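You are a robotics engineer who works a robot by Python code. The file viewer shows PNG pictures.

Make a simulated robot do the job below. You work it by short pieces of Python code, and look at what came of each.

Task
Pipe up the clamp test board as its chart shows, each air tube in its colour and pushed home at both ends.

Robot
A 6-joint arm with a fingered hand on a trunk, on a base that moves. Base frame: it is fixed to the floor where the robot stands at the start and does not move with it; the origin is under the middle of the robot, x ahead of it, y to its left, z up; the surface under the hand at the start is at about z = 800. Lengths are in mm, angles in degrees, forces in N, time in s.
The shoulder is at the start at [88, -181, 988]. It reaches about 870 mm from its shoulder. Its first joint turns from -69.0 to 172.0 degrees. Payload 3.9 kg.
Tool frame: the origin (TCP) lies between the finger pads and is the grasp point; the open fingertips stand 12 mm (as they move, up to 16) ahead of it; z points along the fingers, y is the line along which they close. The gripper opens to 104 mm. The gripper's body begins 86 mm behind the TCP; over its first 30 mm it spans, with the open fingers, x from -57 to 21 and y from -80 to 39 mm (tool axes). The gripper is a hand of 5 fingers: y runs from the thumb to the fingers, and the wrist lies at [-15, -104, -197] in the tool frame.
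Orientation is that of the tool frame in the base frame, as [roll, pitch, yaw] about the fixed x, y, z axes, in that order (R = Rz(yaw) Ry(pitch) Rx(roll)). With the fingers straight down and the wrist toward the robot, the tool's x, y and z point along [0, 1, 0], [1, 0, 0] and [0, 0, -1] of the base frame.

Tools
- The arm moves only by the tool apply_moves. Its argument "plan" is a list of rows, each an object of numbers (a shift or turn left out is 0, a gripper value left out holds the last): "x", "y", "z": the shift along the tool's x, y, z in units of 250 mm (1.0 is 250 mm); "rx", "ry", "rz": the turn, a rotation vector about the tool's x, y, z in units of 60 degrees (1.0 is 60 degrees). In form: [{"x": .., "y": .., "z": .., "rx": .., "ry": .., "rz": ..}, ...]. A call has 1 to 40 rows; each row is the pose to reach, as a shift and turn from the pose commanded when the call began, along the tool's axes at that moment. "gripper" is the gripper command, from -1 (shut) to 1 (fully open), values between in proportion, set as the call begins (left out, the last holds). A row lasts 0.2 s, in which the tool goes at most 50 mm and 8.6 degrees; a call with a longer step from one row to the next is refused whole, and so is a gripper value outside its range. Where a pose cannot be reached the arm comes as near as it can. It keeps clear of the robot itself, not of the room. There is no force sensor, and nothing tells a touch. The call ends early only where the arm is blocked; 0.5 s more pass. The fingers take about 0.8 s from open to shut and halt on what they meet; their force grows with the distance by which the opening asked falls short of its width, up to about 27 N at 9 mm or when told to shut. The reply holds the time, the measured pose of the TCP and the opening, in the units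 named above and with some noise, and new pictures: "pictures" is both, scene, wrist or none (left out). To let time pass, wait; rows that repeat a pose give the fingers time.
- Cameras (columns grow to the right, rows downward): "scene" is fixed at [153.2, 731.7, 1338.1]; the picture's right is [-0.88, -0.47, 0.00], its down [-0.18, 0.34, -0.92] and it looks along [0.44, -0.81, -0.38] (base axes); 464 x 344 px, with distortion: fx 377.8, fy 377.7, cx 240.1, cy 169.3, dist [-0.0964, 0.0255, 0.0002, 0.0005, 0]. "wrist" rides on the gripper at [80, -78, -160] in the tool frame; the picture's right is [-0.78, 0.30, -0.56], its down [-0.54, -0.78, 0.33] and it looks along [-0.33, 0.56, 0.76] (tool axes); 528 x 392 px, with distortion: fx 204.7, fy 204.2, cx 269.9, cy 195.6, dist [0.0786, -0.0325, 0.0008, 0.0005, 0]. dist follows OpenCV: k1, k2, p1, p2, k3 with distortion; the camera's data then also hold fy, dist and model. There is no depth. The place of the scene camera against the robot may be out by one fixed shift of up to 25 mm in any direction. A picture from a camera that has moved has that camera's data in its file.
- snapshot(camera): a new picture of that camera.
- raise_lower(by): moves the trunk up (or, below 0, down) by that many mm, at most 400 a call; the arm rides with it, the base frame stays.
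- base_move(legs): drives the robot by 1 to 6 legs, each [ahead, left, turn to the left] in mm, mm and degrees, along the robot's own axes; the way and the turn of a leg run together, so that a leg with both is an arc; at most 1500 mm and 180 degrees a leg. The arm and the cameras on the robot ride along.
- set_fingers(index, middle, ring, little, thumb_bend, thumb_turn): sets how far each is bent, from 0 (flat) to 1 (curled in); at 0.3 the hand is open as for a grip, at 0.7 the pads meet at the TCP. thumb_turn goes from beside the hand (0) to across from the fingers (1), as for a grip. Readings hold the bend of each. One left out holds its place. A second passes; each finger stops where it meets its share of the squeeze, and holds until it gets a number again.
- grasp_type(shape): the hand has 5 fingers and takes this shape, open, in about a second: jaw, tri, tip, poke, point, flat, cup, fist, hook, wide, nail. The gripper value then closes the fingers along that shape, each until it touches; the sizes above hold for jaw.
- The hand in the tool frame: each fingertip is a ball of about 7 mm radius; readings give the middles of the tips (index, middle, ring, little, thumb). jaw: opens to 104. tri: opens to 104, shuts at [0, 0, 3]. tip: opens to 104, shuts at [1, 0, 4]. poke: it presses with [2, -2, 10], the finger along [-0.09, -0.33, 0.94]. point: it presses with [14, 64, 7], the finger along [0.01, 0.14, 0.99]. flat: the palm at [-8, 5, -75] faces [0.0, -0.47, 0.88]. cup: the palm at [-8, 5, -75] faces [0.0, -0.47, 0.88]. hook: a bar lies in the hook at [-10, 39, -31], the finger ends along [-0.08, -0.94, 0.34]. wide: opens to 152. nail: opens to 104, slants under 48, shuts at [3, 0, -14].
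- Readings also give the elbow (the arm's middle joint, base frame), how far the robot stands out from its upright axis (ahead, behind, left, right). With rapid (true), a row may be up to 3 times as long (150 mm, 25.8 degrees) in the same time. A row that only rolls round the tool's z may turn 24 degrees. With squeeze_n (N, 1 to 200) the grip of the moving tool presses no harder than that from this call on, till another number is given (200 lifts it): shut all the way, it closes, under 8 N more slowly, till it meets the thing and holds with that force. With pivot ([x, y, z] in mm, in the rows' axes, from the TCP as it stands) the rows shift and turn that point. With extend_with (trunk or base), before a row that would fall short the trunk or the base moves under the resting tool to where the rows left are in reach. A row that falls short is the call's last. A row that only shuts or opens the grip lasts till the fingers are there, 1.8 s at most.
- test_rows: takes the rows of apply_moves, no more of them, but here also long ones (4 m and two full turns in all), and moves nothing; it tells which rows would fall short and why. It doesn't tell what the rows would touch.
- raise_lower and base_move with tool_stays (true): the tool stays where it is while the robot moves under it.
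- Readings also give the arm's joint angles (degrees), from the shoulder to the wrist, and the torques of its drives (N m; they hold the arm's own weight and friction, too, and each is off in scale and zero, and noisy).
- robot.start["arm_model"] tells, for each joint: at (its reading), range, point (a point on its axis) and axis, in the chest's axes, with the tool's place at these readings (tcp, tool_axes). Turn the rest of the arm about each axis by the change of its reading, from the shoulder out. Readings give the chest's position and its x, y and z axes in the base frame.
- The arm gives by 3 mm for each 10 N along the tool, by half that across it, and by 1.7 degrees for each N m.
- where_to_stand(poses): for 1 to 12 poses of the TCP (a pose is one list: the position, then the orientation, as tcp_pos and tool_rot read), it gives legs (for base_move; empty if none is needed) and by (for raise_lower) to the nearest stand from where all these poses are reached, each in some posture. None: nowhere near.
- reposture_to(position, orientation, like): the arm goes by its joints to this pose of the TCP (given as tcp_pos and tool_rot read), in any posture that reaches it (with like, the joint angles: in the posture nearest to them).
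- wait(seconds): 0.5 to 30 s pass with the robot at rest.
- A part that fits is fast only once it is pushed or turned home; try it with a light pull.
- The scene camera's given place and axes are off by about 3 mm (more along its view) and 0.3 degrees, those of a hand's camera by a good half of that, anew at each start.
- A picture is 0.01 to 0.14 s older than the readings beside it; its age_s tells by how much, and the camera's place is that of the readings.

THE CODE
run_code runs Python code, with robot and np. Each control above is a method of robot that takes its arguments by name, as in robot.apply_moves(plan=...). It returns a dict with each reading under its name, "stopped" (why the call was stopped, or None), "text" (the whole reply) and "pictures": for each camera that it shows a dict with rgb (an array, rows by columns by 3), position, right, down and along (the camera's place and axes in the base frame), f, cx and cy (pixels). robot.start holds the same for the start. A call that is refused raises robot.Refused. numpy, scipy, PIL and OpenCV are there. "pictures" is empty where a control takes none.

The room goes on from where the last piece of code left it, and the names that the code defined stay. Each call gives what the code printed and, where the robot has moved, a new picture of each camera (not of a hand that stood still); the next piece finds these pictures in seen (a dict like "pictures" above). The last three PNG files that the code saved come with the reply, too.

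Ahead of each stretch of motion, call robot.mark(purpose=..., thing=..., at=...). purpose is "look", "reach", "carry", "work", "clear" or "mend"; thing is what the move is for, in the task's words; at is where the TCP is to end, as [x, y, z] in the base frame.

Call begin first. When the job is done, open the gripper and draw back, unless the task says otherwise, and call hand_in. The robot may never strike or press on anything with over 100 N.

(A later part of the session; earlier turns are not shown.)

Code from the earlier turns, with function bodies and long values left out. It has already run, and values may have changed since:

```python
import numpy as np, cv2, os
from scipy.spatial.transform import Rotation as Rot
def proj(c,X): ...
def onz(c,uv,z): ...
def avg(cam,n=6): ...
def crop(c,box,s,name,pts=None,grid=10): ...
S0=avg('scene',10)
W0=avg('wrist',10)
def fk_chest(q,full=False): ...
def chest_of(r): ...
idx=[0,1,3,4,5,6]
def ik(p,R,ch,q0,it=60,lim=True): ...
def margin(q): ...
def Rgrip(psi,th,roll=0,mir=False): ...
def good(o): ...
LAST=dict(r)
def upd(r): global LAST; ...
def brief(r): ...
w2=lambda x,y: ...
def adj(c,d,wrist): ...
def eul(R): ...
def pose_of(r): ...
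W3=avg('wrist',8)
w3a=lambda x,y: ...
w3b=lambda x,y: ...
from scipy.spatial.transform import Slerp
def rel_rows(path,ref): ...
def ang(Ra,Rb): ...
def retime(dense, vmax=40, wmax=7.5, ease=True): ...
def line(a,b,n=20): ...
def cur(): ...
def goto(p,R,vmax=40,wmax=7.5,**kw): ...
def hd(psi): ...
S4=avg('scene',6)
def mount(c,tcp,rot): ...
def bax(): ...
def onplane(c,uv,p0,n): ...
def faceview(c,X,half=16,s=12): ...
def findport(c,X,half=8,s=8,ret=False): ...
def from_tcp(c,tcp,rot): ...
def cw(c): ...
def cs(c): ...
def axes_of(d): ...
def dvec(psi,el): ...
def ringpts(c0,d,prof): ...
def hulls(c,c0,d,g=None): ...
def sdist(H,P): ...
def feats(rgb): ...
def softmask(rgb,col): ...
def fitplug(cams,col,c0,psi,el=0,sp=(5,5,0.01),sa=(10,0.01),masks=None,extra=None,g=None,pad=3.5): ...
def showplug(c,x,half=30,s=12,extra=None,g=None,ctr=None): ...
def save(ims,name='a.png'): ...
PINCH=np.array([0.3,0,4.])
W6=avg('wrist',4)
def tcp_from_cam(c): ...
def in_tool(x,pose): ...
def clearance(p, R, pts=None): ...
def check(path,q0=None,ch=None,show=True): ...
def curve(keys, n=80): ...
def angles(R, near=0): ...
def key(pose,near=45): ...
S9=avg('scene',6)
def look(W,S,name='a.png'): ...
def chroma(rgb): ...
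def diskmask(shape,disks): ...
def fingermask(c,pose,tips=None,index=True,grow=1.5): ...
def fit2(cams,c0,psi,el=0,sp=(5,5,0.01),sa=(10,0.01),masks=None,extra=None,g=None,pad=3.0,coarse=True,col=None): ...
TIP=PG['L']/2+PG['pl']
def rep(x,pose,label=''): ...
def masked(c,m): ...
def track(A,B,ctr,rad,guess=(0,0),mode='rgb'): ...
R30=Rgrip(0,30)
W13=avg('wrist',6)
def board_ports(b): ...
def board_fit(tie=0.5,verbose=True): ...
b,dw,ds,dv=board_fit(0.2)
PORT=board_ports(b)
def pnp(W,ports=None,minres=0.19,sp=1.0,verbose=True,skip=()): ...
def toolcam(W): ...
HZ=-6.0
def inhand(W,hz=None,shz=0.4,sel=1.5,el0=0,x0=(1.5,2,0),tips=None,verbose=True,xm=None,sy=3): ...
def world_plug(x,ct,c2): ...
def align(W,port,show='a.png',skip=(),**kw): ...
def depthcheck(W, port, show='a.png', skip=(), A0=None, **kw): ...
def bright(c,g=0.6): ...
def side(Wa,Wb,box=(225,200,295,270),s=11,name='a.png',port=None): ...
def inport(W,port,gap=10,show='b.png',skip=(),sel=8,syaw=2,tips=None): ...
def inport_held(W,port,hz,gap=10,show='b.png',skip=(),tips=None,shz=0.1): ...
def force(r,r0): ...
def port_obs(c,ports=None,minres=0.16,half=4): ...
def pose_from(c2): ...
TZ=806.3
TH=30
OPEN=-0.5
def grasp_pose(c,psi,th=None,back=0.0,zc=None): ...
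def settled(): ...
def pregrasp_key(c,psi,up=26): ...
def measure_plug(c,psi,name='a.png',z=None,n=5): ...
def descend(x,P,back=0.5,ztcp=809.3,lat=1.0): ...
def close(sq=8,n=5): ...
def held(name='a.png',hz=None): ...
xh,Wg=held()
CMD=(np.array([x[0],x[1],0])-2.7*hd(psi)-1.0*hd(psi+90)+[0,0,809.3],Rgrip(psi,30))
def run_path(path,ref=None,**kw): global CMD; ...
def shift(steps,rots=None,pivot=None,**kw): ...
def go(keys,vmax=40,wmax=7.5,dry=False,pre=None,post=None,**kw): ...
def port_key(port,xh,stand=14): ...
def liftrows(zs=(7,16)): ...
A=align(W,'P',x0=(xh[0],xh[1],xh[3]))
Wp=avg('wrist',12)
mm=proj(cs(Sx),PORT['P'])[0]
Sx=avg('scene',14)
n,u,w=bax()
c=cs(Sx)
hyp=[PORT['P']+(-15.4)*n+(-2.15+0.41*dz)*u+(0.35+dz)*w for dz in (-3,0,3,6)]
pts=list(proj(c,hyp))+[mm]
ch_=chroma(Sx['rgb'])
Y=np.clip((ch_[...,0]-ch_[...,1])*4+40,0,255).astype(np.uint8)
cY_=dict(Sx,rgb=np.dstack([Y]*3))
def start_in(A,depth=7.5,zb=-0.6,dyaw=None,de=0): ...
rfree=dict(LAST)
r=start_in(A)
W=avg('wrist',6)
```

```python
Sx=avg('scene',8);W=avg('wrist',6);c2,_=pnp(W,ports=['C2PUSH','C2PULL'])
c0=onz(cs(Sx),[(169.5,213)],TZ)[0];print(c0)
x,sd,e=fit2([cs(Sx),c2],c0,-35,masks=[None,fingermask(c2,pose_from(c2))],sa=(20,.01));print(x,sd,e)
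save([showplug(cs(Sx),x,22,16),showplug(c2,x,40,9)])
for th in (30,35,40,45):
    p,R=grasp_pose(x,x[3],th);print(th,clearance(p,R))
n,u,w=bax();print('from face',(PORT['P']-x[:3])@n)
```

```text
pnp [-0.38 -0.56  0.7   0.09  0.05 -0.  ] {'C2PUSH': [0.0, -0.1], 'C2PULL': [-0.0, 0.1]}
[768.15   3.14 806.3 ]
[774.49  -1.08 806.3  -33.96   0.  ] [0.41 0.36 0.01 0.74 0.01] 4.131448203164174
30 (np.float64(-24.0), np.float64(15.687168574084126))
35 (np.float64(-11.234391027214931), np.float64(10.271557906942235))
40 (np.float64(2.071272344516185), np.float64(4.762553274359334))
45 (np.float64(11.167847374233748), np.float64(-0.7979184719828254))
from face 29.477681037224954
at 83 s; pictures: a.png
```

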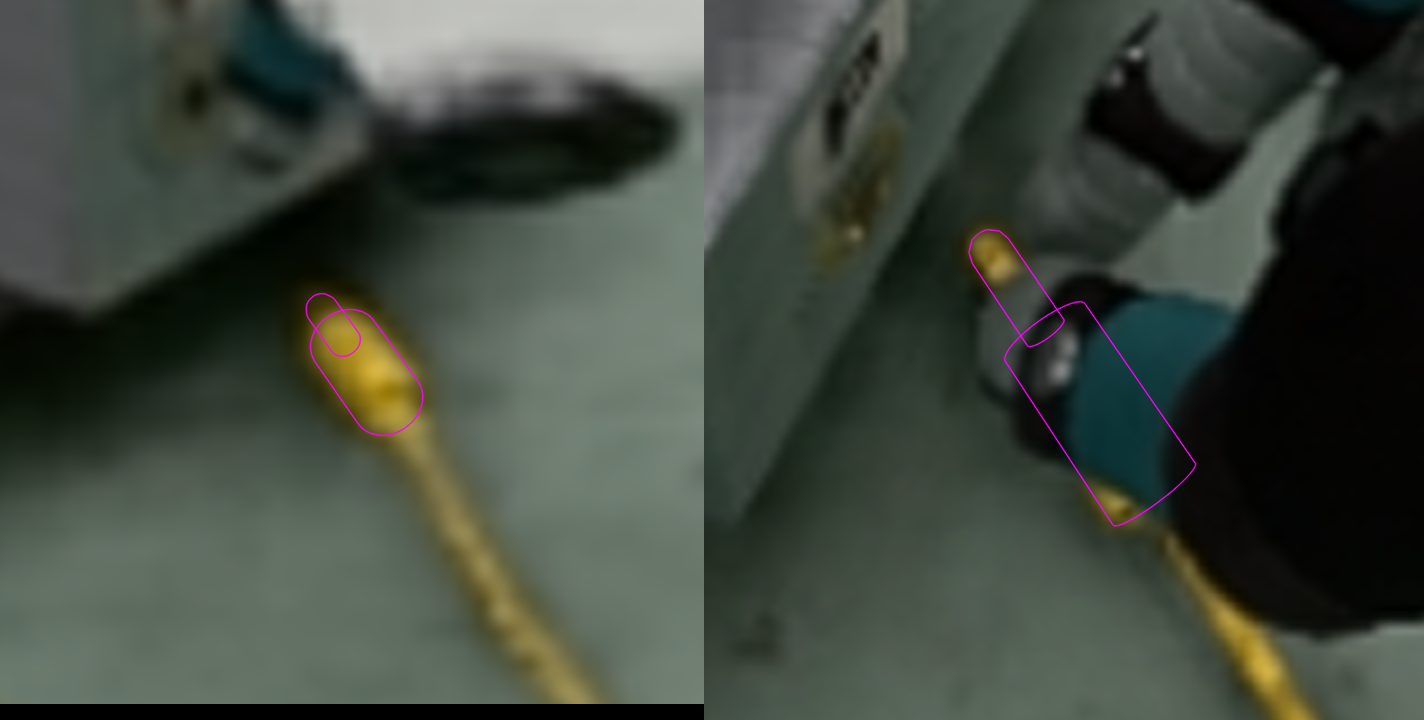

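```python
def set_th(t):
    global TH,R30,HZ
    TH=t;R30=Rgrip(0,t)
set_th(42)
HANDPTS=np.array([[0,20,4,8],[0,-20,3,8],[3,33,-13,9],[8,42,-38,11],[12,20,-85,13],[-9,28,-33,9.5],[-27,25,-36,9.5],[-41,17,-47,9.5],[-45,10,-90,14],[5,-36,-20,10],[8,-50,-60,15],[8,-45,-105,18],[-15,-50,-130,42],[80,-78,-160,24],[-15,-104,-197,55]],float)
def check(path,q0=None,ch=None,show=True):
    ch=ch or chest_of(LAST);q=np.array(q0 if q0 is not None else LAST['joint angles'],float);out=[]
    for p,R in path:
        q2,e=ik(p,R,ch,q,lim=False);a,B,pts,axs=fk_chest(q2,True)
        J=np.array([np.r_[np.cross(axs[i],a-pts[i]),200*axs[i]] for i in idx]).T
        sv=np.linalg.svd(J,compute_uv=False)[-1];P=pts[idx].copy();P[4]=pts[4]+210*axs[4]
        cl=clearance(p,R,P@ch[1].T+ch[0])
        out.append((e,margin(q2),sv,np.abs(q2-q).max(),cl[0],cl[1]));q=q2
    o=np.array(out)
    if show:print('rows',len(path),'ikerr %.1f margin %.0f sv %.0f dq %.0f board %.0f table %.0f'%(o[:,0].max(),o[:,1].min(),o[:,2].min(),o[:,3].max(),o[:,4].min(),o[:,5].min()),'q end',q.round(0))
    return o,q
cY=x[:3].copy();kk=pregrasp_key(cY,-25,24)
robot.mark(purpose='mend',thing='yellow air tube, second end',at=kk[0].tolist())
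r=go([(CMD[0]-12*n,-8,38,0),kk],vmax=12,wmax=6,gripper=OPEN)
x,W,P=measure_plug(cY,-34)
print(clearance(*grasp_pose(x,-28)))
```

```text
rows 7 ikerr 0.0 margin 10 sv 57 dq 6 board 16 table 34 q end [ 23.  33.   0.  46. -22. -85. 162.]
t 85.0 tcp [765.1, 3.2, 835.4] rot [-179.9, -41.8, -25.1] open 22.2 stopped None
  q [21.5, 33.0, 0.0, 48.0, -21.4, -85.7, 162.1] base [29.9, 249.6, 45.1] trunk [-384.0, 73.0]
  bend [0.59, 0.93, 0.95, 0.96, 0.62, 1.0] tips [[-0.6, 19.6, 4.3], [-8.3, -4.0, -47.4], [-24.9, -6.8, -56.5], [-36.5, -8.8, -62.1], [0.0, -21.5, 2.9]]
plug [775.34   0.18 806.3  -33.98   0.  ] e 8.1 hand [766.02   3.24 834.33]
(np.float64(12.223610666398486), np.float64(9.765292056726253))
at 85 s; pictures: scene, wrist, a.png
```

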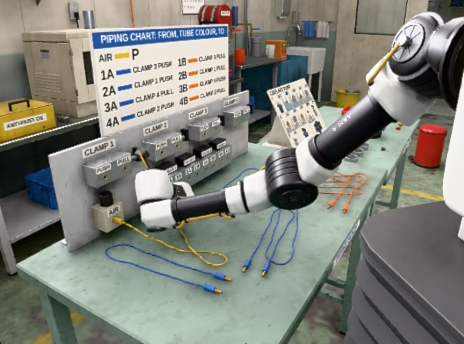

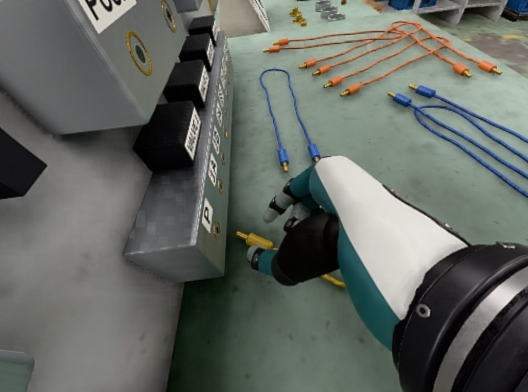

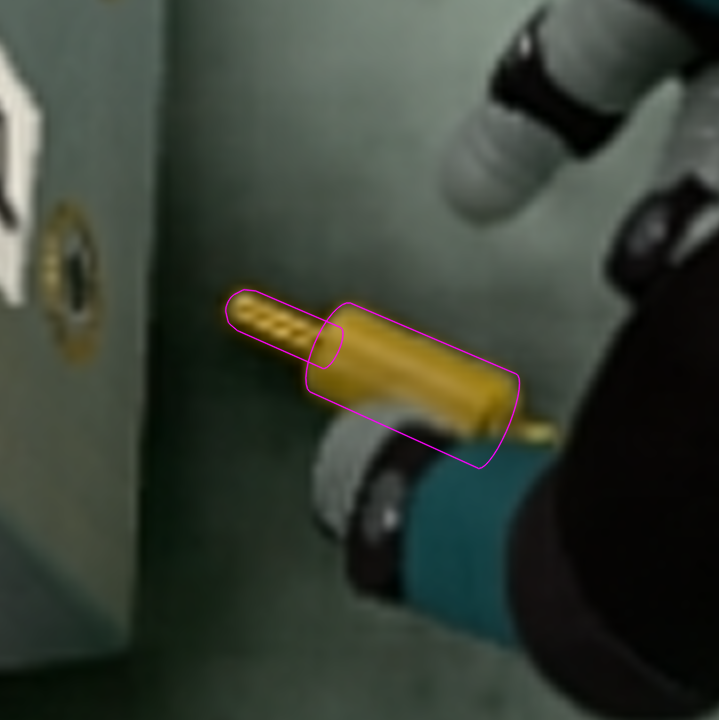

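```python
def descend(x,P,back=0.5,ztcp=808.5,lat=1.0,psi=None):
    psi=x[3] if psi is None else psi;R=Rgrip(psi,TH);pf=(R30@PINCH)[0]
    pg=np.array([x[0],x[1],0])-pf*hd(psi)-back*hd(x[3])-lat*hd(psi+90);pg[2]=ztcp
    pg[:2]+=0.6*(CMD[0]-P[0])[:2]
    ref=CMD;dz=ref[0][2]-pg[2];sl=Slerp([0,1],Rot.from_matrix([ref[1],R]));path=[]
    n=max(2,int(np.ceil(np.linalg.norm((pg-ref[0])[:2])/12)),int(np.ceil(ang(ref[1],R)/6)))
    for t in np.linspace(0,1,n+1)[1:]:
        p=ref[0]+(pg-ref[0])*t;p[2]=ref[0][2]-(dz-15)*t;path.append((p,sl(t).as_matrix()))
    path+=[(pg+[0,0,z],R) for z in (7,2.5,0)]
    o,q=check(path);assert o[:,0].max()<1 and o[:,1].min()>1.5
    r=run_path(path,ref);brief(r);return r
rfree=dict(LAST)
r=descend(x,P,psi=-29);print(force(r,rfree))
r=close(5,6);print(force(r,rfree))
HZ=806.3-0.5*(r['tcp_pos'][2]+tcp_from_cam(avg('wrist',1))[0][2]);print(HZ)
xh,Wg=held();Pg=tcp_from_cam(Wg);print(Pg[0])
```

```text
rows 5 ikerr 0.0 margin 3 sv 26 dq 9 board 13 table 6 q end [ 35.  30.   0.  23. -28. -75. 169.]
t 86.5 tcp [771.8, 0.1, 811.3] rot [-179.9, -42.1, -29.2] open 24.5 stopped None
  q [32.3, 30.6, 0.0, 27.3, -27.0, -77.7, 167.9] base [29.9, 249.6, 45.1] trunk [-384.0, 73.0]
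  bend [0.6, 0.93, 0.95, 0.96, 0.6, 1.0] tips [[0.8, 19.5, 4.5], [-8.3, -4.0, -47.4], [-24.9, -6.8, -56.5], [-36.5, -8.8, -62.1], [1.2, -19.9, 4.0]]
[ 0.5   1.46 -6.92]
t 88.3 tcp [771.8, 0.2, 811.1] rot [-179.9, -42.1, -29.1] open 2.9 stopped None
  q [32.4, 30.6, 0.0, 27.2, -27.0, -77.7, 167.9] base [29.9, 249.6, 45.1] trunk [-384.0, 73.0]
  bend [0.66, 0.97, 0.98, 0.99, 0.67, 1.0] tips [[1.4, 9.2, 4.9], [-8.2, -4.8, -53.1], [-25.4, -7.3, -60.1], [-36.2, -7.9, -65.5], [2.0, -12.4, 3.0]]
[ 0.56  1.79 -6.71]
-4.963071810812721
in hand [ 3.17  1.79 -4.98 -0.93  0.02] tip [32.06  1.31 -4.97] e 6.8
[772.17   1.47 811.43]
at 88 s; pictures: scene, wrist, a.png
```

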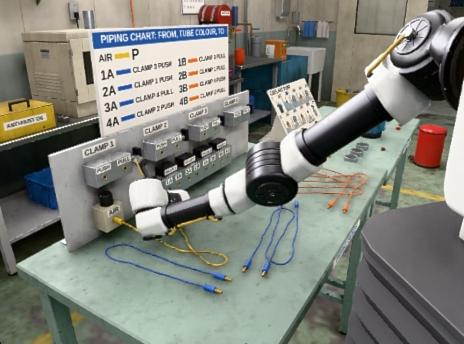

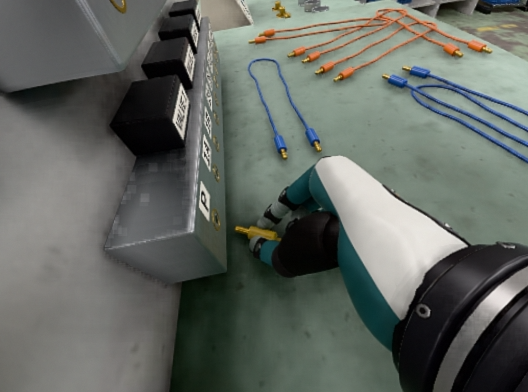

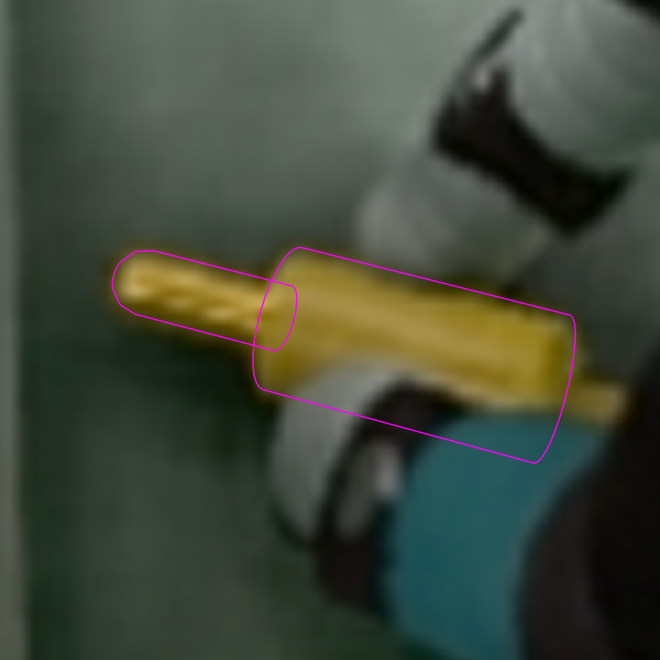

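```python
kk=port_key('P',xh,12);p0=CMD[0]
robot.mark(purpose='carry',thing='yellow air tube, second end, to P',at=kk[0].tolist())
r=go([(p0-25*n+[0,0,30],-22,TH,0),(kk[0]-12*n,kk[1],TH,0),kk],vmax=15,wmax=6,pre=[(p0+[-1,0,6],CMD[1]),(p0+[-5,0,13],CMD[1])])
W=avg('wrist',8);A=align(W,'P',x0=(xh[0],xh[1],xh[3]));inhand(W,sel=100,x0=(xh[0],xh[1],xh[3]))
Sx=avg('scene',10);mm=proj(cs(Sx),PORT['P'])[0];c=cs(Sx)
def scenecheck(A,port,name='b.png'):
    Sx=avg('scene',10);c=cs(Sx);mm=proj(c,PORT[port])[0];x=np.r_[A['X'],np.degrees(np.arctan2(A['d'][1],A['d'][0])),A['el']]
    save([showplug(bright(c,.7),x,14,25,[mm],ctr=mm+[6,1]),crop(bright(c,.7),(mm[0]-8,mm[1]-13,mm[0]+20,mm[1]+15),25,None,None,0)],name)
scenecheck(A,'P')
```

```text
rows 9 ikerr 0.0 margin 4 sv 29 dq 12 board 14 table 12 q end [ -0.  42.   0.  74. -11. -78. 153.]
t 91.2 tcp [759.8, 4.2, 860.0] rot [-179.7, -41.8, -1.8] open 0.0 stopped None
  q [-1.6, 42.9, 0.0, 75.9, -10.7, -78.6, 153.7] base [29.9, 249.6, 45.1] trunk [-384.0, 73.0]
  bend [0.7, 0.99, 1.0, 1.0, 0.7, 1.0] tips [[2.5, 3.1, 3.1], [-8.9, -3.8, -57.8], [-25.3, -4.8, -63.8], [-37.0, -6.0, -68.8], [-0.1, -7.5, 3.4]]
pnp [-0.49 -0.07  0.27  0.02 -0.04 -0.  ] {'P': [-0.0, -0.1], '1A': [0.0, -0.2], '1B': [0.1, 0.1], '2A': [0.0, -0.1], '2B': [-0.0, 0.3], 'C2PUSH': [-0.1, 0.1], 'C2PULL': [0.0, -0.0]}
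in hand [ 4.13  6.26 -4.97  2.28 -0.02] tip [33.01  7.41 -4.98] e 10.9
tip - port (in, left, up) [-11.38   5.02  -0.89] yaw 3.4 el -0.2
in hand [ -1.9   10.72  -4.97 -25.39 -20.68] tip [ 22.53  -0.87 -15.18] e 8.6
at 91 s; pictures: scene, wrist, a.png, b.png
```

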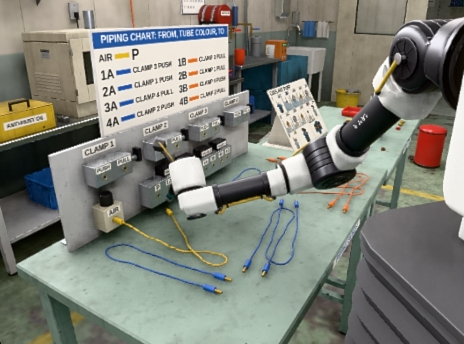

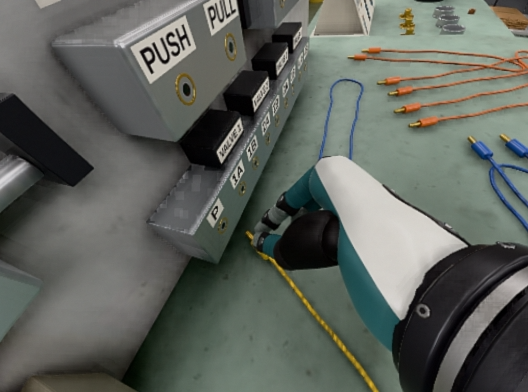

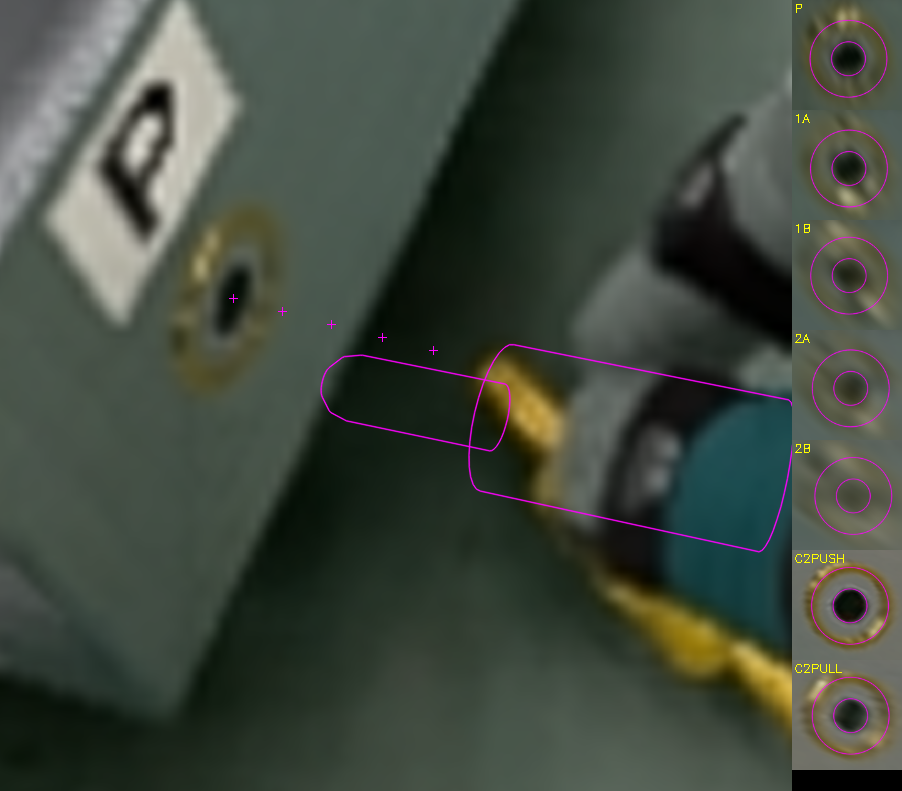

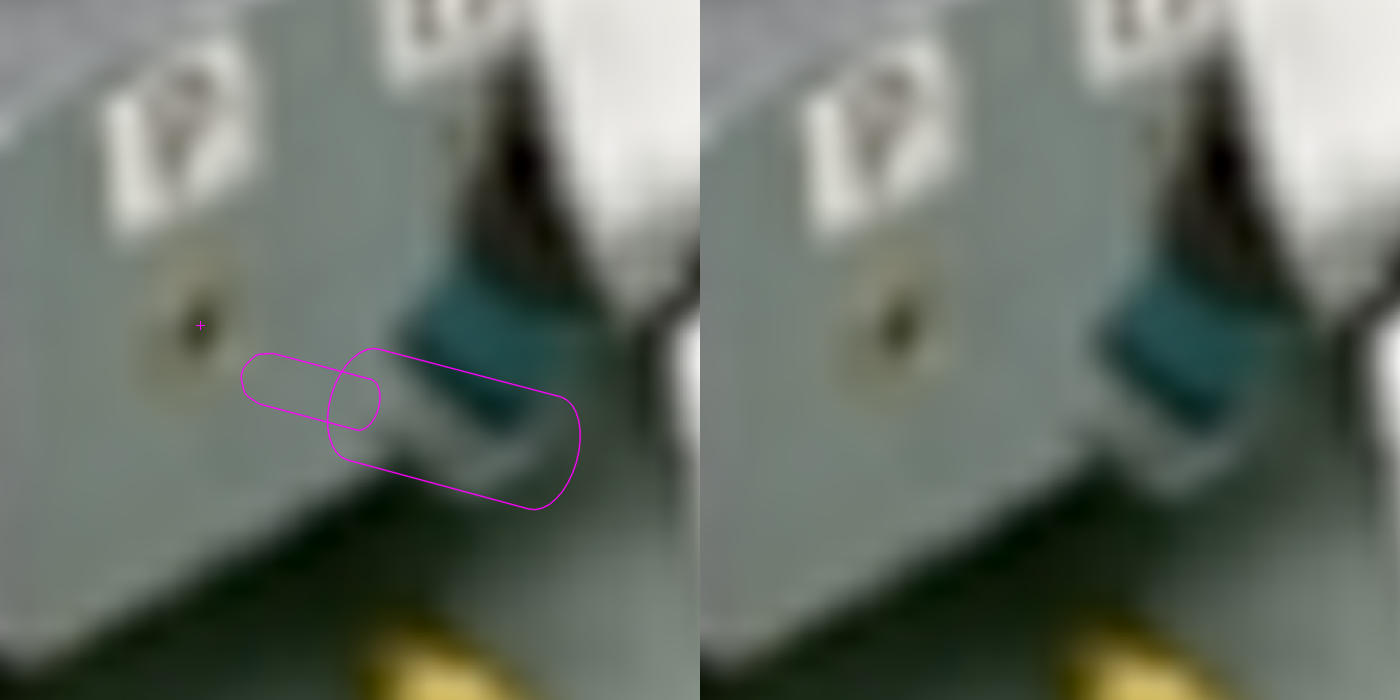

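```python
Wl=W;c_l=pnp(Wl,verbose=False)[0];c_p=pnp(Wp,verbose=False)[0];c_13=pnp(W13,verbose=False)[0];c_0=adj(W0,dv['W0'],True)
for nm,c0,psi in [('BD1',[728,-125,806],90),('BD2',[683,-125,806],90)]:
    x_,sd,e=fit2([c_0,c_p,c_13,cs(S0)],c0,psi,sp=(5,5,5),sa=(10,.01));print(nm,x_,sd,e)
    x_,sd,e=fit2([c_0,c_p],c0,psi,sp=(5,5,5),sa=(10,.01));print(nm,x_,sd,e)
for nm,c0,psi in [('E1',[577,-269,806],25),('E2',[596,-308,806],25)]:
    x_,sd,e=fit2([c_0,c_p,c_l],c0,psi,sp=(5,5,5),sa=(10,.01));print(nm,x_,sd,e)
x_,sd,e=fit2([adj(W3,dv['W3'],True),adj(W6,dv['W6'],True),cs(S0)],[639,290,806],92,sp=(5,5,5),sa=(10,.01));print('Y2',x_,sd,e)
save([crop(bright(W0,.9),(220,270,275,325),13,None,None,0),crop(bright(W0,.9),(262,160,317,215),13,None,None,0)],'a.png')
m=proj(cs(S4),[678.9,279.7,838.5])[0];m2=proj(cs(S9),[694,250,846])[0]
save([crop(S4,(m[0]-17,m[1]-18,m[0]+17,m[1]+10),22,None,None,0),crop(S9,(m2[0]-19,m2[1]-18,m2[0]+19,m2[1]+10),22,None,None,0)],'b.png')
```

```text
BD1 [ 728.12 -124.64  806.87   89.83    0.  ] [0.14 0.23 0.21 0.51 0.01] 5.629008449539046
BD1 [ 730.17 -123.12  803.71   89.12   -0.  ] [0.77 0.53 1.08 0.94 0.01] 5.323287938599169
BD2 [ 684.09 -124.69  806.84   89.43   -0.  ] [0.13 0.21 0.19 0.48 0.01] 5.016854145672026
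BD2 [ 683.65 -124.76  807.38   89.65   -0.  ] [0.72 0.55 1.15 0.91 0.01] 4.967810206916376
E1 [ 575.79 -270.21  807.31   26.15    0.  ] [0.15 0.16 0.14 0.36 0.01] 7.241806446996199
E2 [ 595.14 -309.06  807.52   26.13    0.  ] [0.16 0.19 0.15 0.43 0.01] 7.479415726317523
Y2 [639.29 290.35 805.07  91.76  -0.  ] [0.06 0.07 0.24 0.17 0.01] 8.31946267437508
at 91 s; pictures: a.png, b.png
```

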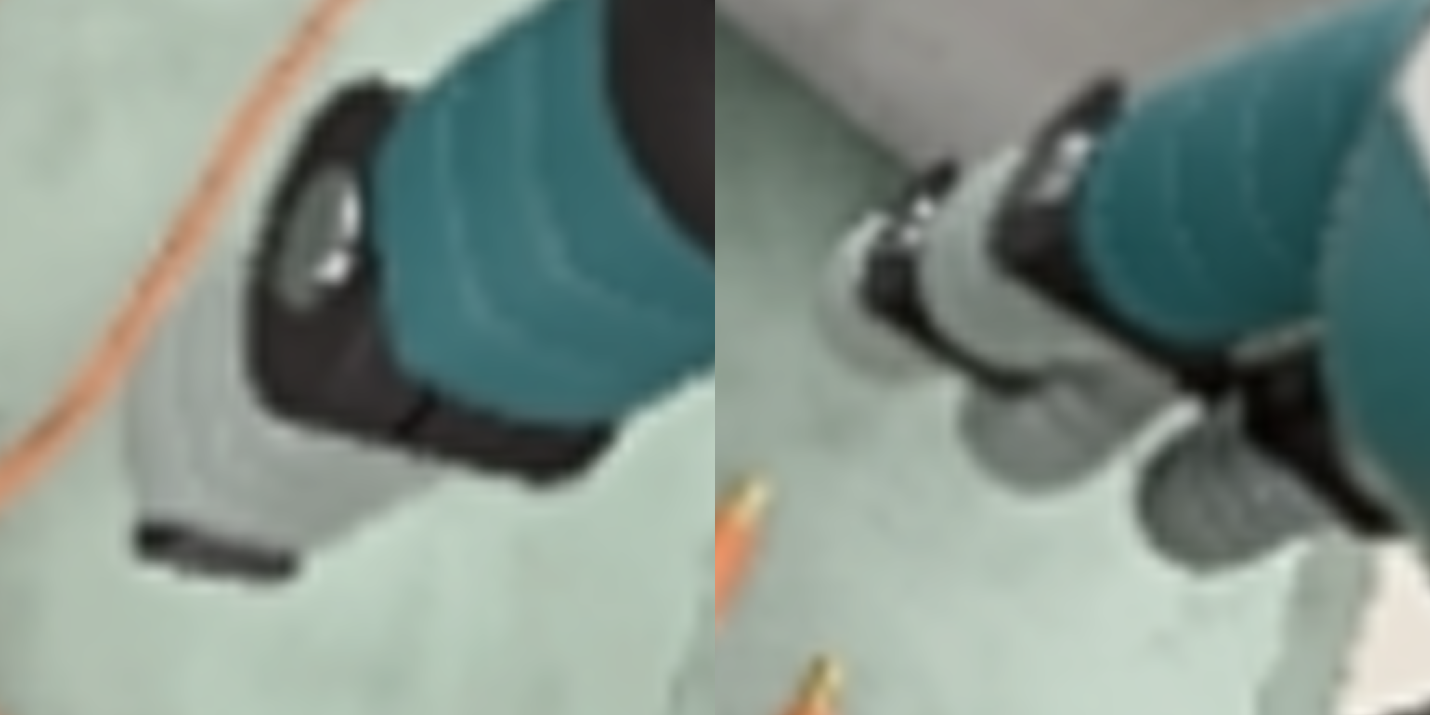

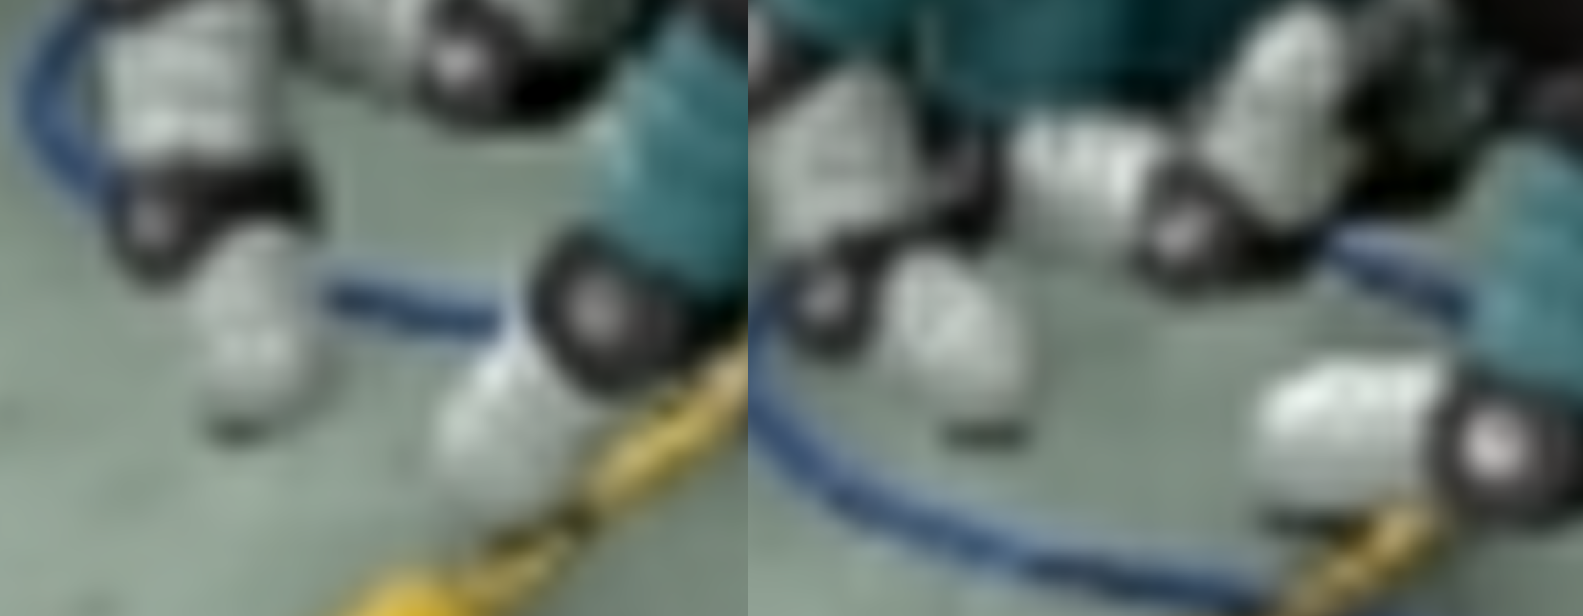

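```python
Sx=avg('scene',8)
x,sd,e=fit2([cs(Sx),c_l],[770,3,TZ],-33,masks=[None,fingermask(c_l,pose_from(c_l))],sa=(20,.01));print(x,sd,e)
set_th(39)
for ps in (-22,-26,-30):print(ps,clearance(*grasp_pose(x,ps)))
cY=x[:3].copy();kk=pregrasp_key(cY,-24,24)
robot.mark(purpose='mend',thing='yellow air tube, second end',at=kk[0].tolist())
r=go([(CMD[0]-5*n,-8,40,0),kk],vmax=12,wmax=5,gripper=OPEN,squeeze_n=10)
x,W,P=measure_plug(cY,x[3])
```

```text
[772.46  -0.89 806.3  -32.88  -0.  ] [0.37 0.33 0.01 0.71 0.01] 5.112085102031207
-22 (np.float64(16.996133710034854), np.float64(13.143511883947212))
-26 (np.float64(13.715310626262557), np.float64(13.143511883947212))
-30 (np.float64(7.5616361836057635), np.float64(13.143511883947212))
rows 6 ikerr 0.0 margin 13 sv 57 dq 7 board 22 table 37 q end [ 22.  34.   0.  47. -19. -86. 159.]
t 93.5 tcp [766.4, 1.9, 834.9] rot [-179.9, -38.9, -23.9] open 25.5 stopped None
  q [21.3, 34.0, 0.0, 49.3, -18.7, -86.6, 158.7] base [29.9, 249.6, 45.1] trunk [-384.0, 73.0]
  bend [0.59, 0.93, 0.95, 0.96, 0.59, 1.0] tips [[0.2, 20.1, 3.9], [-9.6, -3.2, -46.7], [-25.0, -7.2, -54.1], [-36.8, -7.6, -62.1], [0.3, -20.4, 3.9]]
plug [771.99  -1.06 806.3  -33.07   0.  ] e 4.3 hand [764.59   0.59 834.96]
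at 94 s; pictures: scene, wrist, a.png
```

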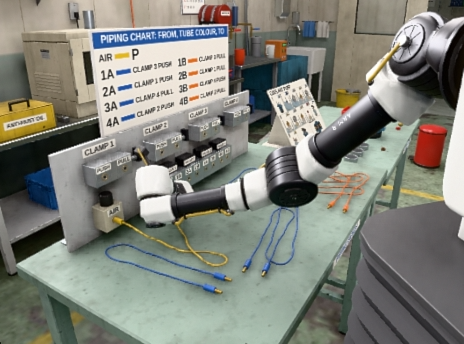

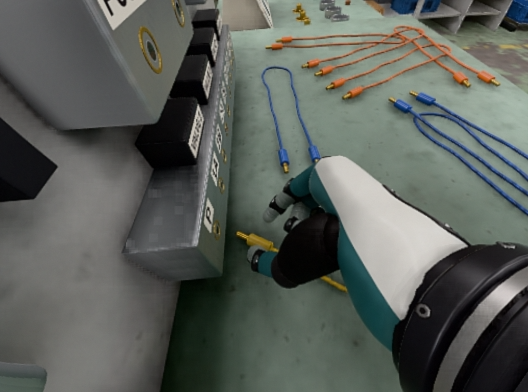

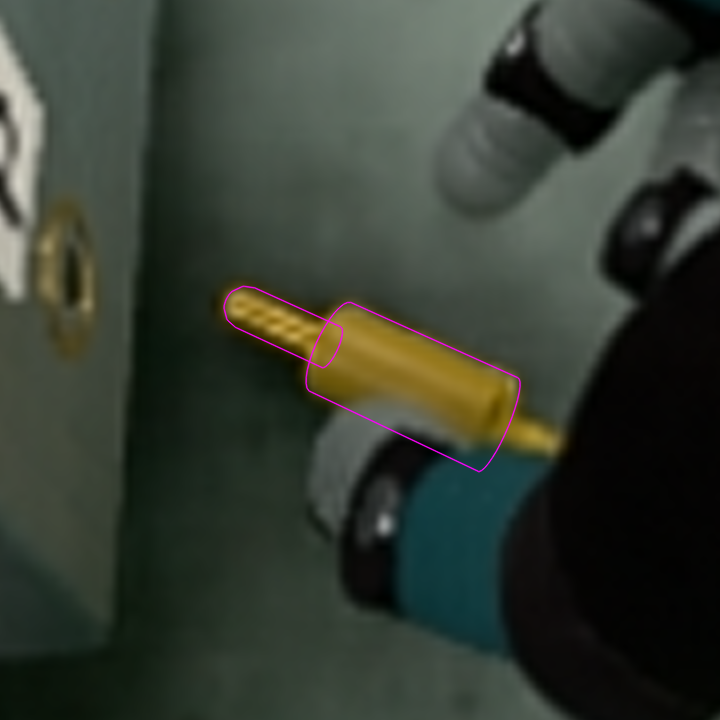

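```python
rfree=dict(LAST)
r=descend(x,P,psi=-27,ztcp=810);print(force(r,rfree));Wa=avg('wrist',6)
r=upd(robot.apply_moves(plan=[dict(x=0)]*6,gripper=-0.82));brief(r);print(force(r,rfree))
Wb=avg('wrist',6);HZ=806.3-0.5*(r['tcp_pos'][2]+tcp_from_cam(Wb)[0][2]);print(HZ)
xh,ct,m=inhand(Wb,x0=(3,1.5,-2))
def strip(Ws,box=(228,200,292,264),s=8,name='a.png',g=.7,tips=None):
    ims=[]
    for i,Wk in enumerate(Ws):
        pts=None if tips is None else proj(toolcam(Wk),[R30@np.array(tips[i][j]) for j in (0,4)])
        ims.append(crop(bright(Wk,g),box,s,None,pts,0))
    save(ims,name)
strip([Wa,Wb],s=11)
```

```text
rows 5 ikerr 0.0 margin 9 sv 37 dq 7 board 14 table 11 q end [ 30.  31.   0.  31. -24. -79. 163.]
t 94.8 tcp [767.6, 2.1, 813.7] rot [-180.0, -38.9, -27.0] open 26.0 stopped None
  q [28.6, 31.6, 0.0, 34.5, -22.7, -80.5, 162.7] base [29.9, 249.6, 45.1] trunk [-384.0, 73.0]
  bend [0.59, 0.93, 0.95, 0.96, 0.59, 1.0] tips [[1.1, 19.5, 4.2], [-9.6, -3.2, -46.7], [-25.0, -7.2, -54.1], [-36.8, -7.6, -62.1], [0.2, -20.9, 3.2]]
[ 0.54  1.4  -4.62]
t 96.6 tcp [768.8, 1.5, 810.3] rot [-179.9, -38.9, -27.1] open 10.5 stopped None
  q [28.7, 31.5, 0.0, 34.3, -22.8, -80.3, 162.7] base [30.0, 249.6, 45.1] trunk [-384.0, 73.0]
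  bend [0.68, 0.99, 1.0, 1.0, 0.66, 1.0] tips [[0.9, 9.9, 4.3], [-8.4, -2.8, -57.3], [-24.5, -5.5, -63.9], [-36.2, -6.2, -70.9], [2.0, -12.5, 1.5]]
[-0.97  0.86 -3.52]
-4.008370269515353
in hand [ 4.19  2.34 -4.02 -5.52 -0.01] tip [32.96 -0.44 -4.03] e 6.9
at 97 s; pictures: scene, wrist, a.png
```

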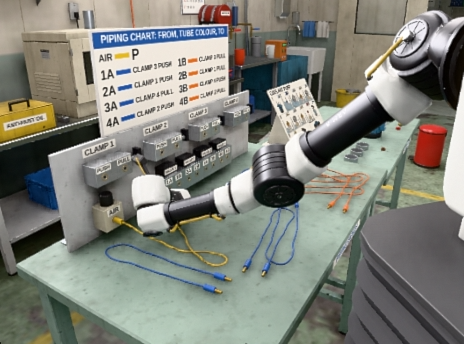

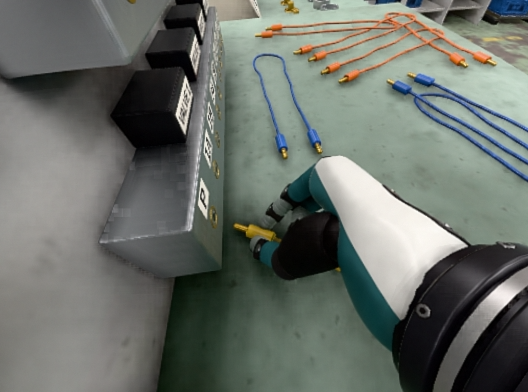

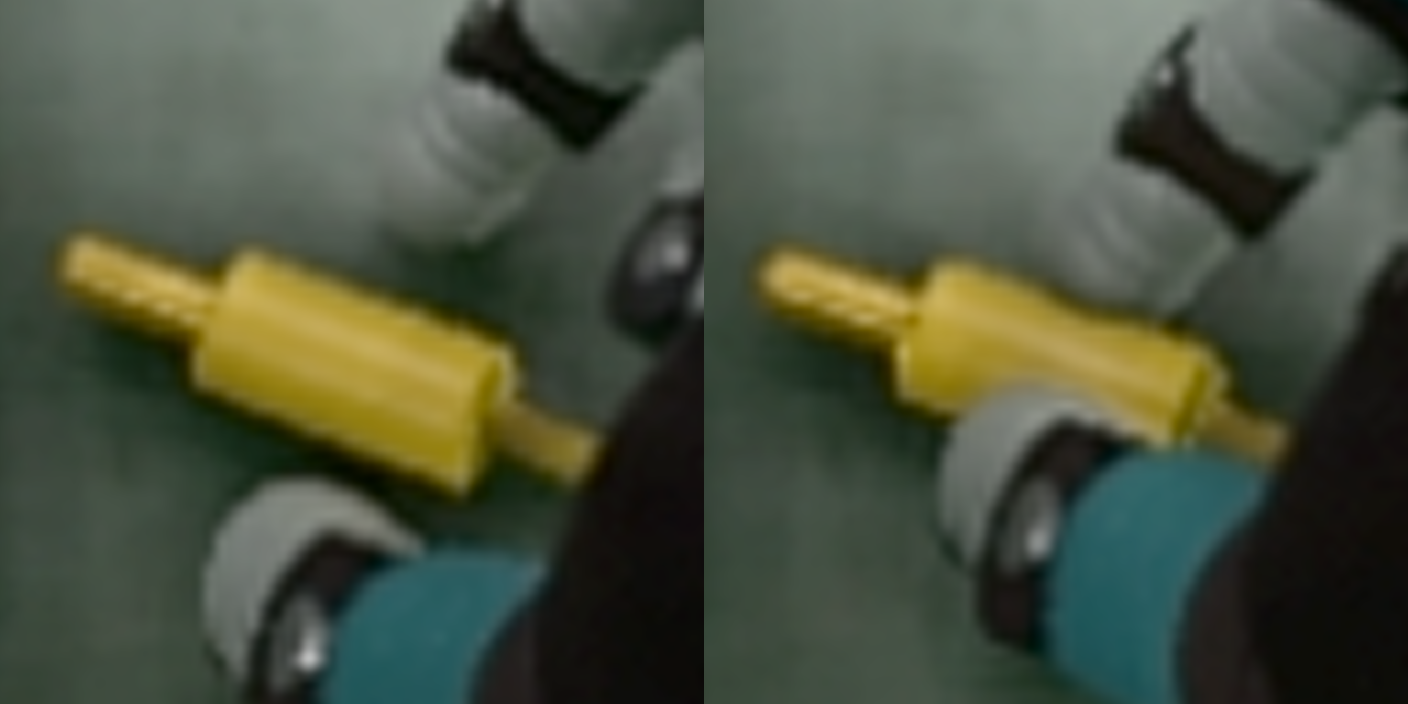

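```python
tb_=LAST['fingertips']
r=shift([(-0.5,0,3),(-2,0,7)]);brief(r);print(force(r,rfree))
Wc=avg('wrist',6);xc,ct,m=inhand(Wc,x0=(xh[0],xh[1],xh[3]))
strip([Wb,Wc],s=11,tips=[tb_,LAST['fingertips']])
def tracks(Wa,Wb,xh,tips):
    ct=toolcam(Wa);d=dvec(xh[3],xh[4]);o={}
    for nm,X,rad,md in [('pin',xh[:3]+22*d,7,'c'),('front',xh[:3]+12*d,6,'c'),('idxDIP',R30@(np.array(tips[0])+[2,8,-14]),7,'rgb'),('thIP',R30@(np.array(tips[4])+[3,-9,-16]),8,'rgb')]:
        o[nm]=track(Wa,Wb,proj(ct,X)[0],rad,(0,0),md)[0].round(1).tolist()
    print(o)
tracks(Wb,Wc,xh,tb_)
```

```text
t 97.5 tcp [766.8, -0.6, 818.1] rot [180.0, -38.8, -26.9] open 8.4 stopped None
  q [26.8, 32.1, 0.0, 38.3, -21.5, -82.7, 161.9] base [29.9, 249.6, 45.1] trunk [-384.0, 73.0]
  bend [0.7, 0.99, 1.0, 1.0, 0.67, 1.0] tips [[2.0, 6.3, 3.4], [-8.4, -2.8, -57.3], [-25.3, -4.6, -64.4], [-36.3, -6.7, -69.0], [1.2, -9.3, 2.6]]
[-0.52  0.51 -2.22]
in hand [ 2.15  5.55 -4.03 -1.61 -0.07] tip [31.04  4.74 -4.07] e 6.6
{'pin': [0.1, 4.8], 'front': [-1.0, 3.6], 'idxDIP': [-0.6, 2.6], 'thIP': [1.4, -2.5]}
at 98 s; pictures: scene, wrist, a.png
```

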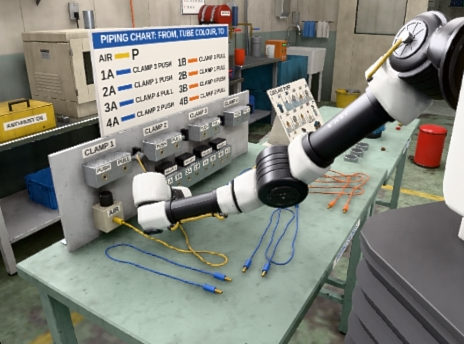

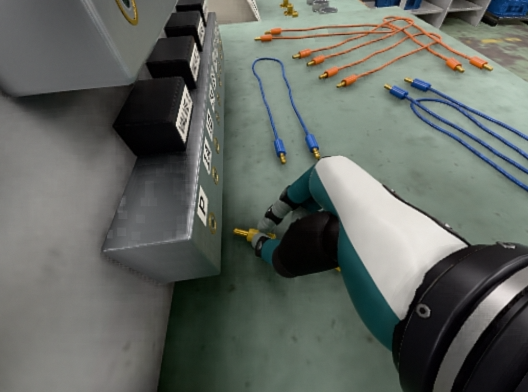

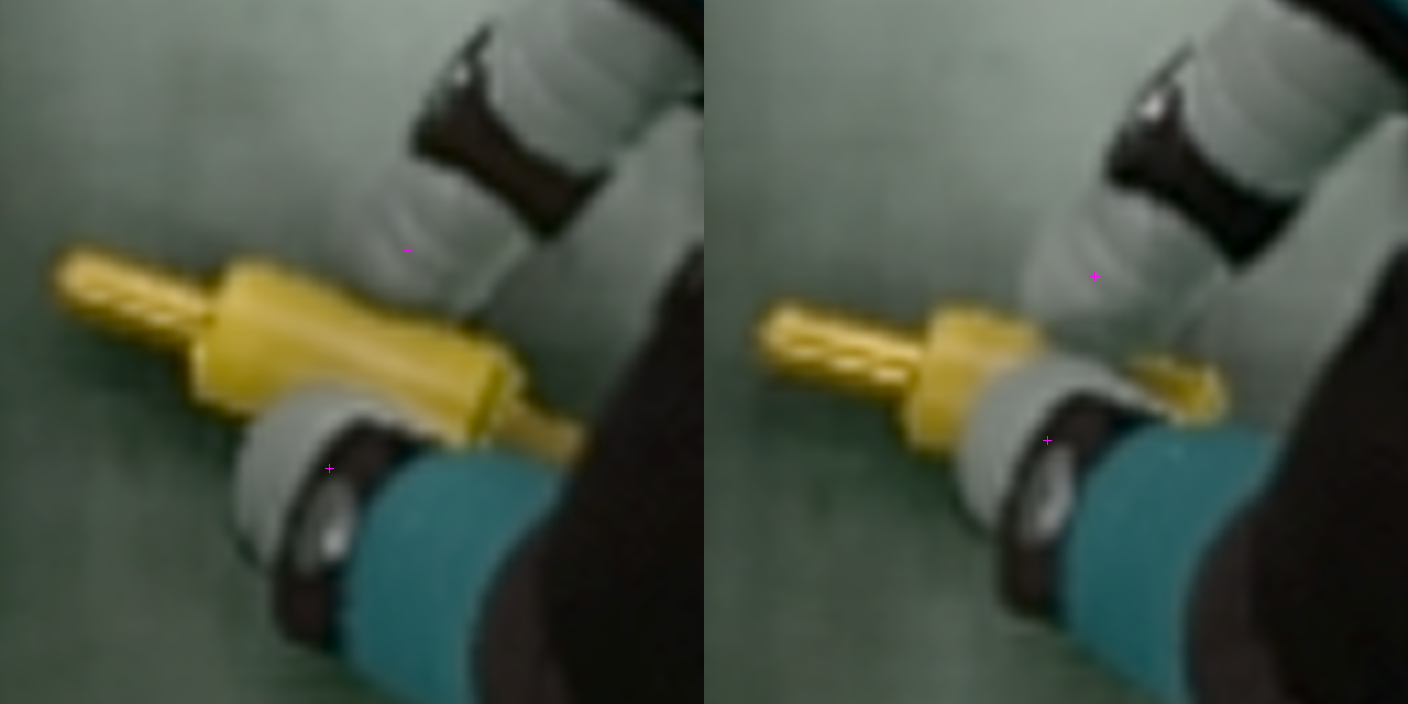

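```python
r=shift([(0,0,0)]*3,gripper=-0.55);brief(r)
x,W,P=measure_plug([772,-1,TZ],-30)
r=descend(x,P,psi=max(x[3],-27),ztcp=809.3);Wa=avg('wrist',4);ta=LAST['fingertips']
r=close(10,5);Wb=avg('wrist',6);tb_=LAST['fingertips'];print(tcp_from_cam(Wb)[0]);xh,ct,m=inhand(Wb,x0=(3,1.5,-2))
r=shift([(0,0,1.5),(0,0,3)]);brief(r);Wc=avg('wrist',6);tc_=LAST['fingertips'];print(tcp_from_cam(Wc)[0]);tracks(Wb,Wc,xh,tb_)
strip([Wa,Wb,Wc],s=8,tips=[ta,tb_,tc_],name='b.png')
```

```text
t 98.9 tcp [766.8, -0.0, 815.9] rot [180.0, -38.7, -26.9] open 24.6 stopped None
  q [26.9, 32.0, 0.0, 38.1, -21.6, -82.6, 161.9] base [29.9, 249.6, 45.1] trunk [-384.0, 73.0]
  bend [0.6, 0.94, 0.96, 0.96, 0.61, 1.0] tips [[-0.3, 20.0, 3.7], [-7.4, -3.6, -48.0], [-25.6, -6.4, -56.0], [-37.2, -7.6, -62.3], [0.4, -20.0, 3.0]]
plug [771.89  -0.04 806.3  -31.1    0.  ] e 7.0 hand [766.05   0.62 816.43]
rows 5 ikerr 0.0 margin 9 sv 36 dq 3 board 13 table 11 q end [ 31.  31.   0.  30. -24. -78. 163.]
t 100.2 tcp [768.3, 1.4, 811.6] rot [-179.9, -39.0, -27.0] open 24.9 stopped None
  q [28.5, 31.6, 0.0, 34.6, -22.6, -80.4, 162.7] base [30.0, 249.6, 45.1] trunk [-384.0, 73.0]
  bend [0.61, 0.93, 0.95, 0.96, 0.61, 1.0] tips [[1.0, 19.2, 3.5], [-7.4, -3.6, -48.0], [-24.5, -7.3, -54.7], [-37.2, -7.6, -62.3], [0.9, -19.8, 3.2]]
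t 101.7 tcp [768.5, 1.1, 811.3] rot [-180.0, -39.0, -26.9] open 5.4 stopped None
  q [28.6, 31.6, 0.0, 34.4, -22.7, -80.3, 162.7] base [30.0, 249.6, 45.1] trunk [-384.0, 73.0]
  bend [0.67, 0.96, 0.98, 0.99, 0.68, 1.0] tips [[2.2, 10.1, 4.1], [-8.1, -4.1, -51.5], [-24.3, -7.0, -58.0], [-35.8, -8.2, -66.4], [2.2, -11.1, 2.4]]
[769.31   0.14 811.66]
in hand [ 3.18  1.96 -4.02 -4.7  -0.01] tip [31.98 -0.41 -4.02] e 7.5
t 102.6 tcp [768.4, 1.2, 812.1] rot [-179.9, -38.8, -27.0] open 6.2 stopped None
  q [28.7, 31.7, 0.0, 34.6, -22.6, -80.6, 162.5] base [30.0, 249.6, 45.1] trunk [-384.0, 73.0]
  bend [0.67, 1.0, 1.0, 1.0, 0.68, 1.0] tips [[0.5, 9.7, 3.8], [-7.5, -3.3, -57.8], [-25.6, -5.8, -64.1], [-36.1, -6.3, -69.3], [1.1, -11.2, 3.1]]
[767.73   0.19 811.54]
{'pin': [0.2, 0.8], 'front': [0.2, 0.7], 'idxDIP': [0.7, 0.1], 'thIP': [0.4, -0.1]}
at 103 s; pictures: scene, wrist, a.png, b.png
```

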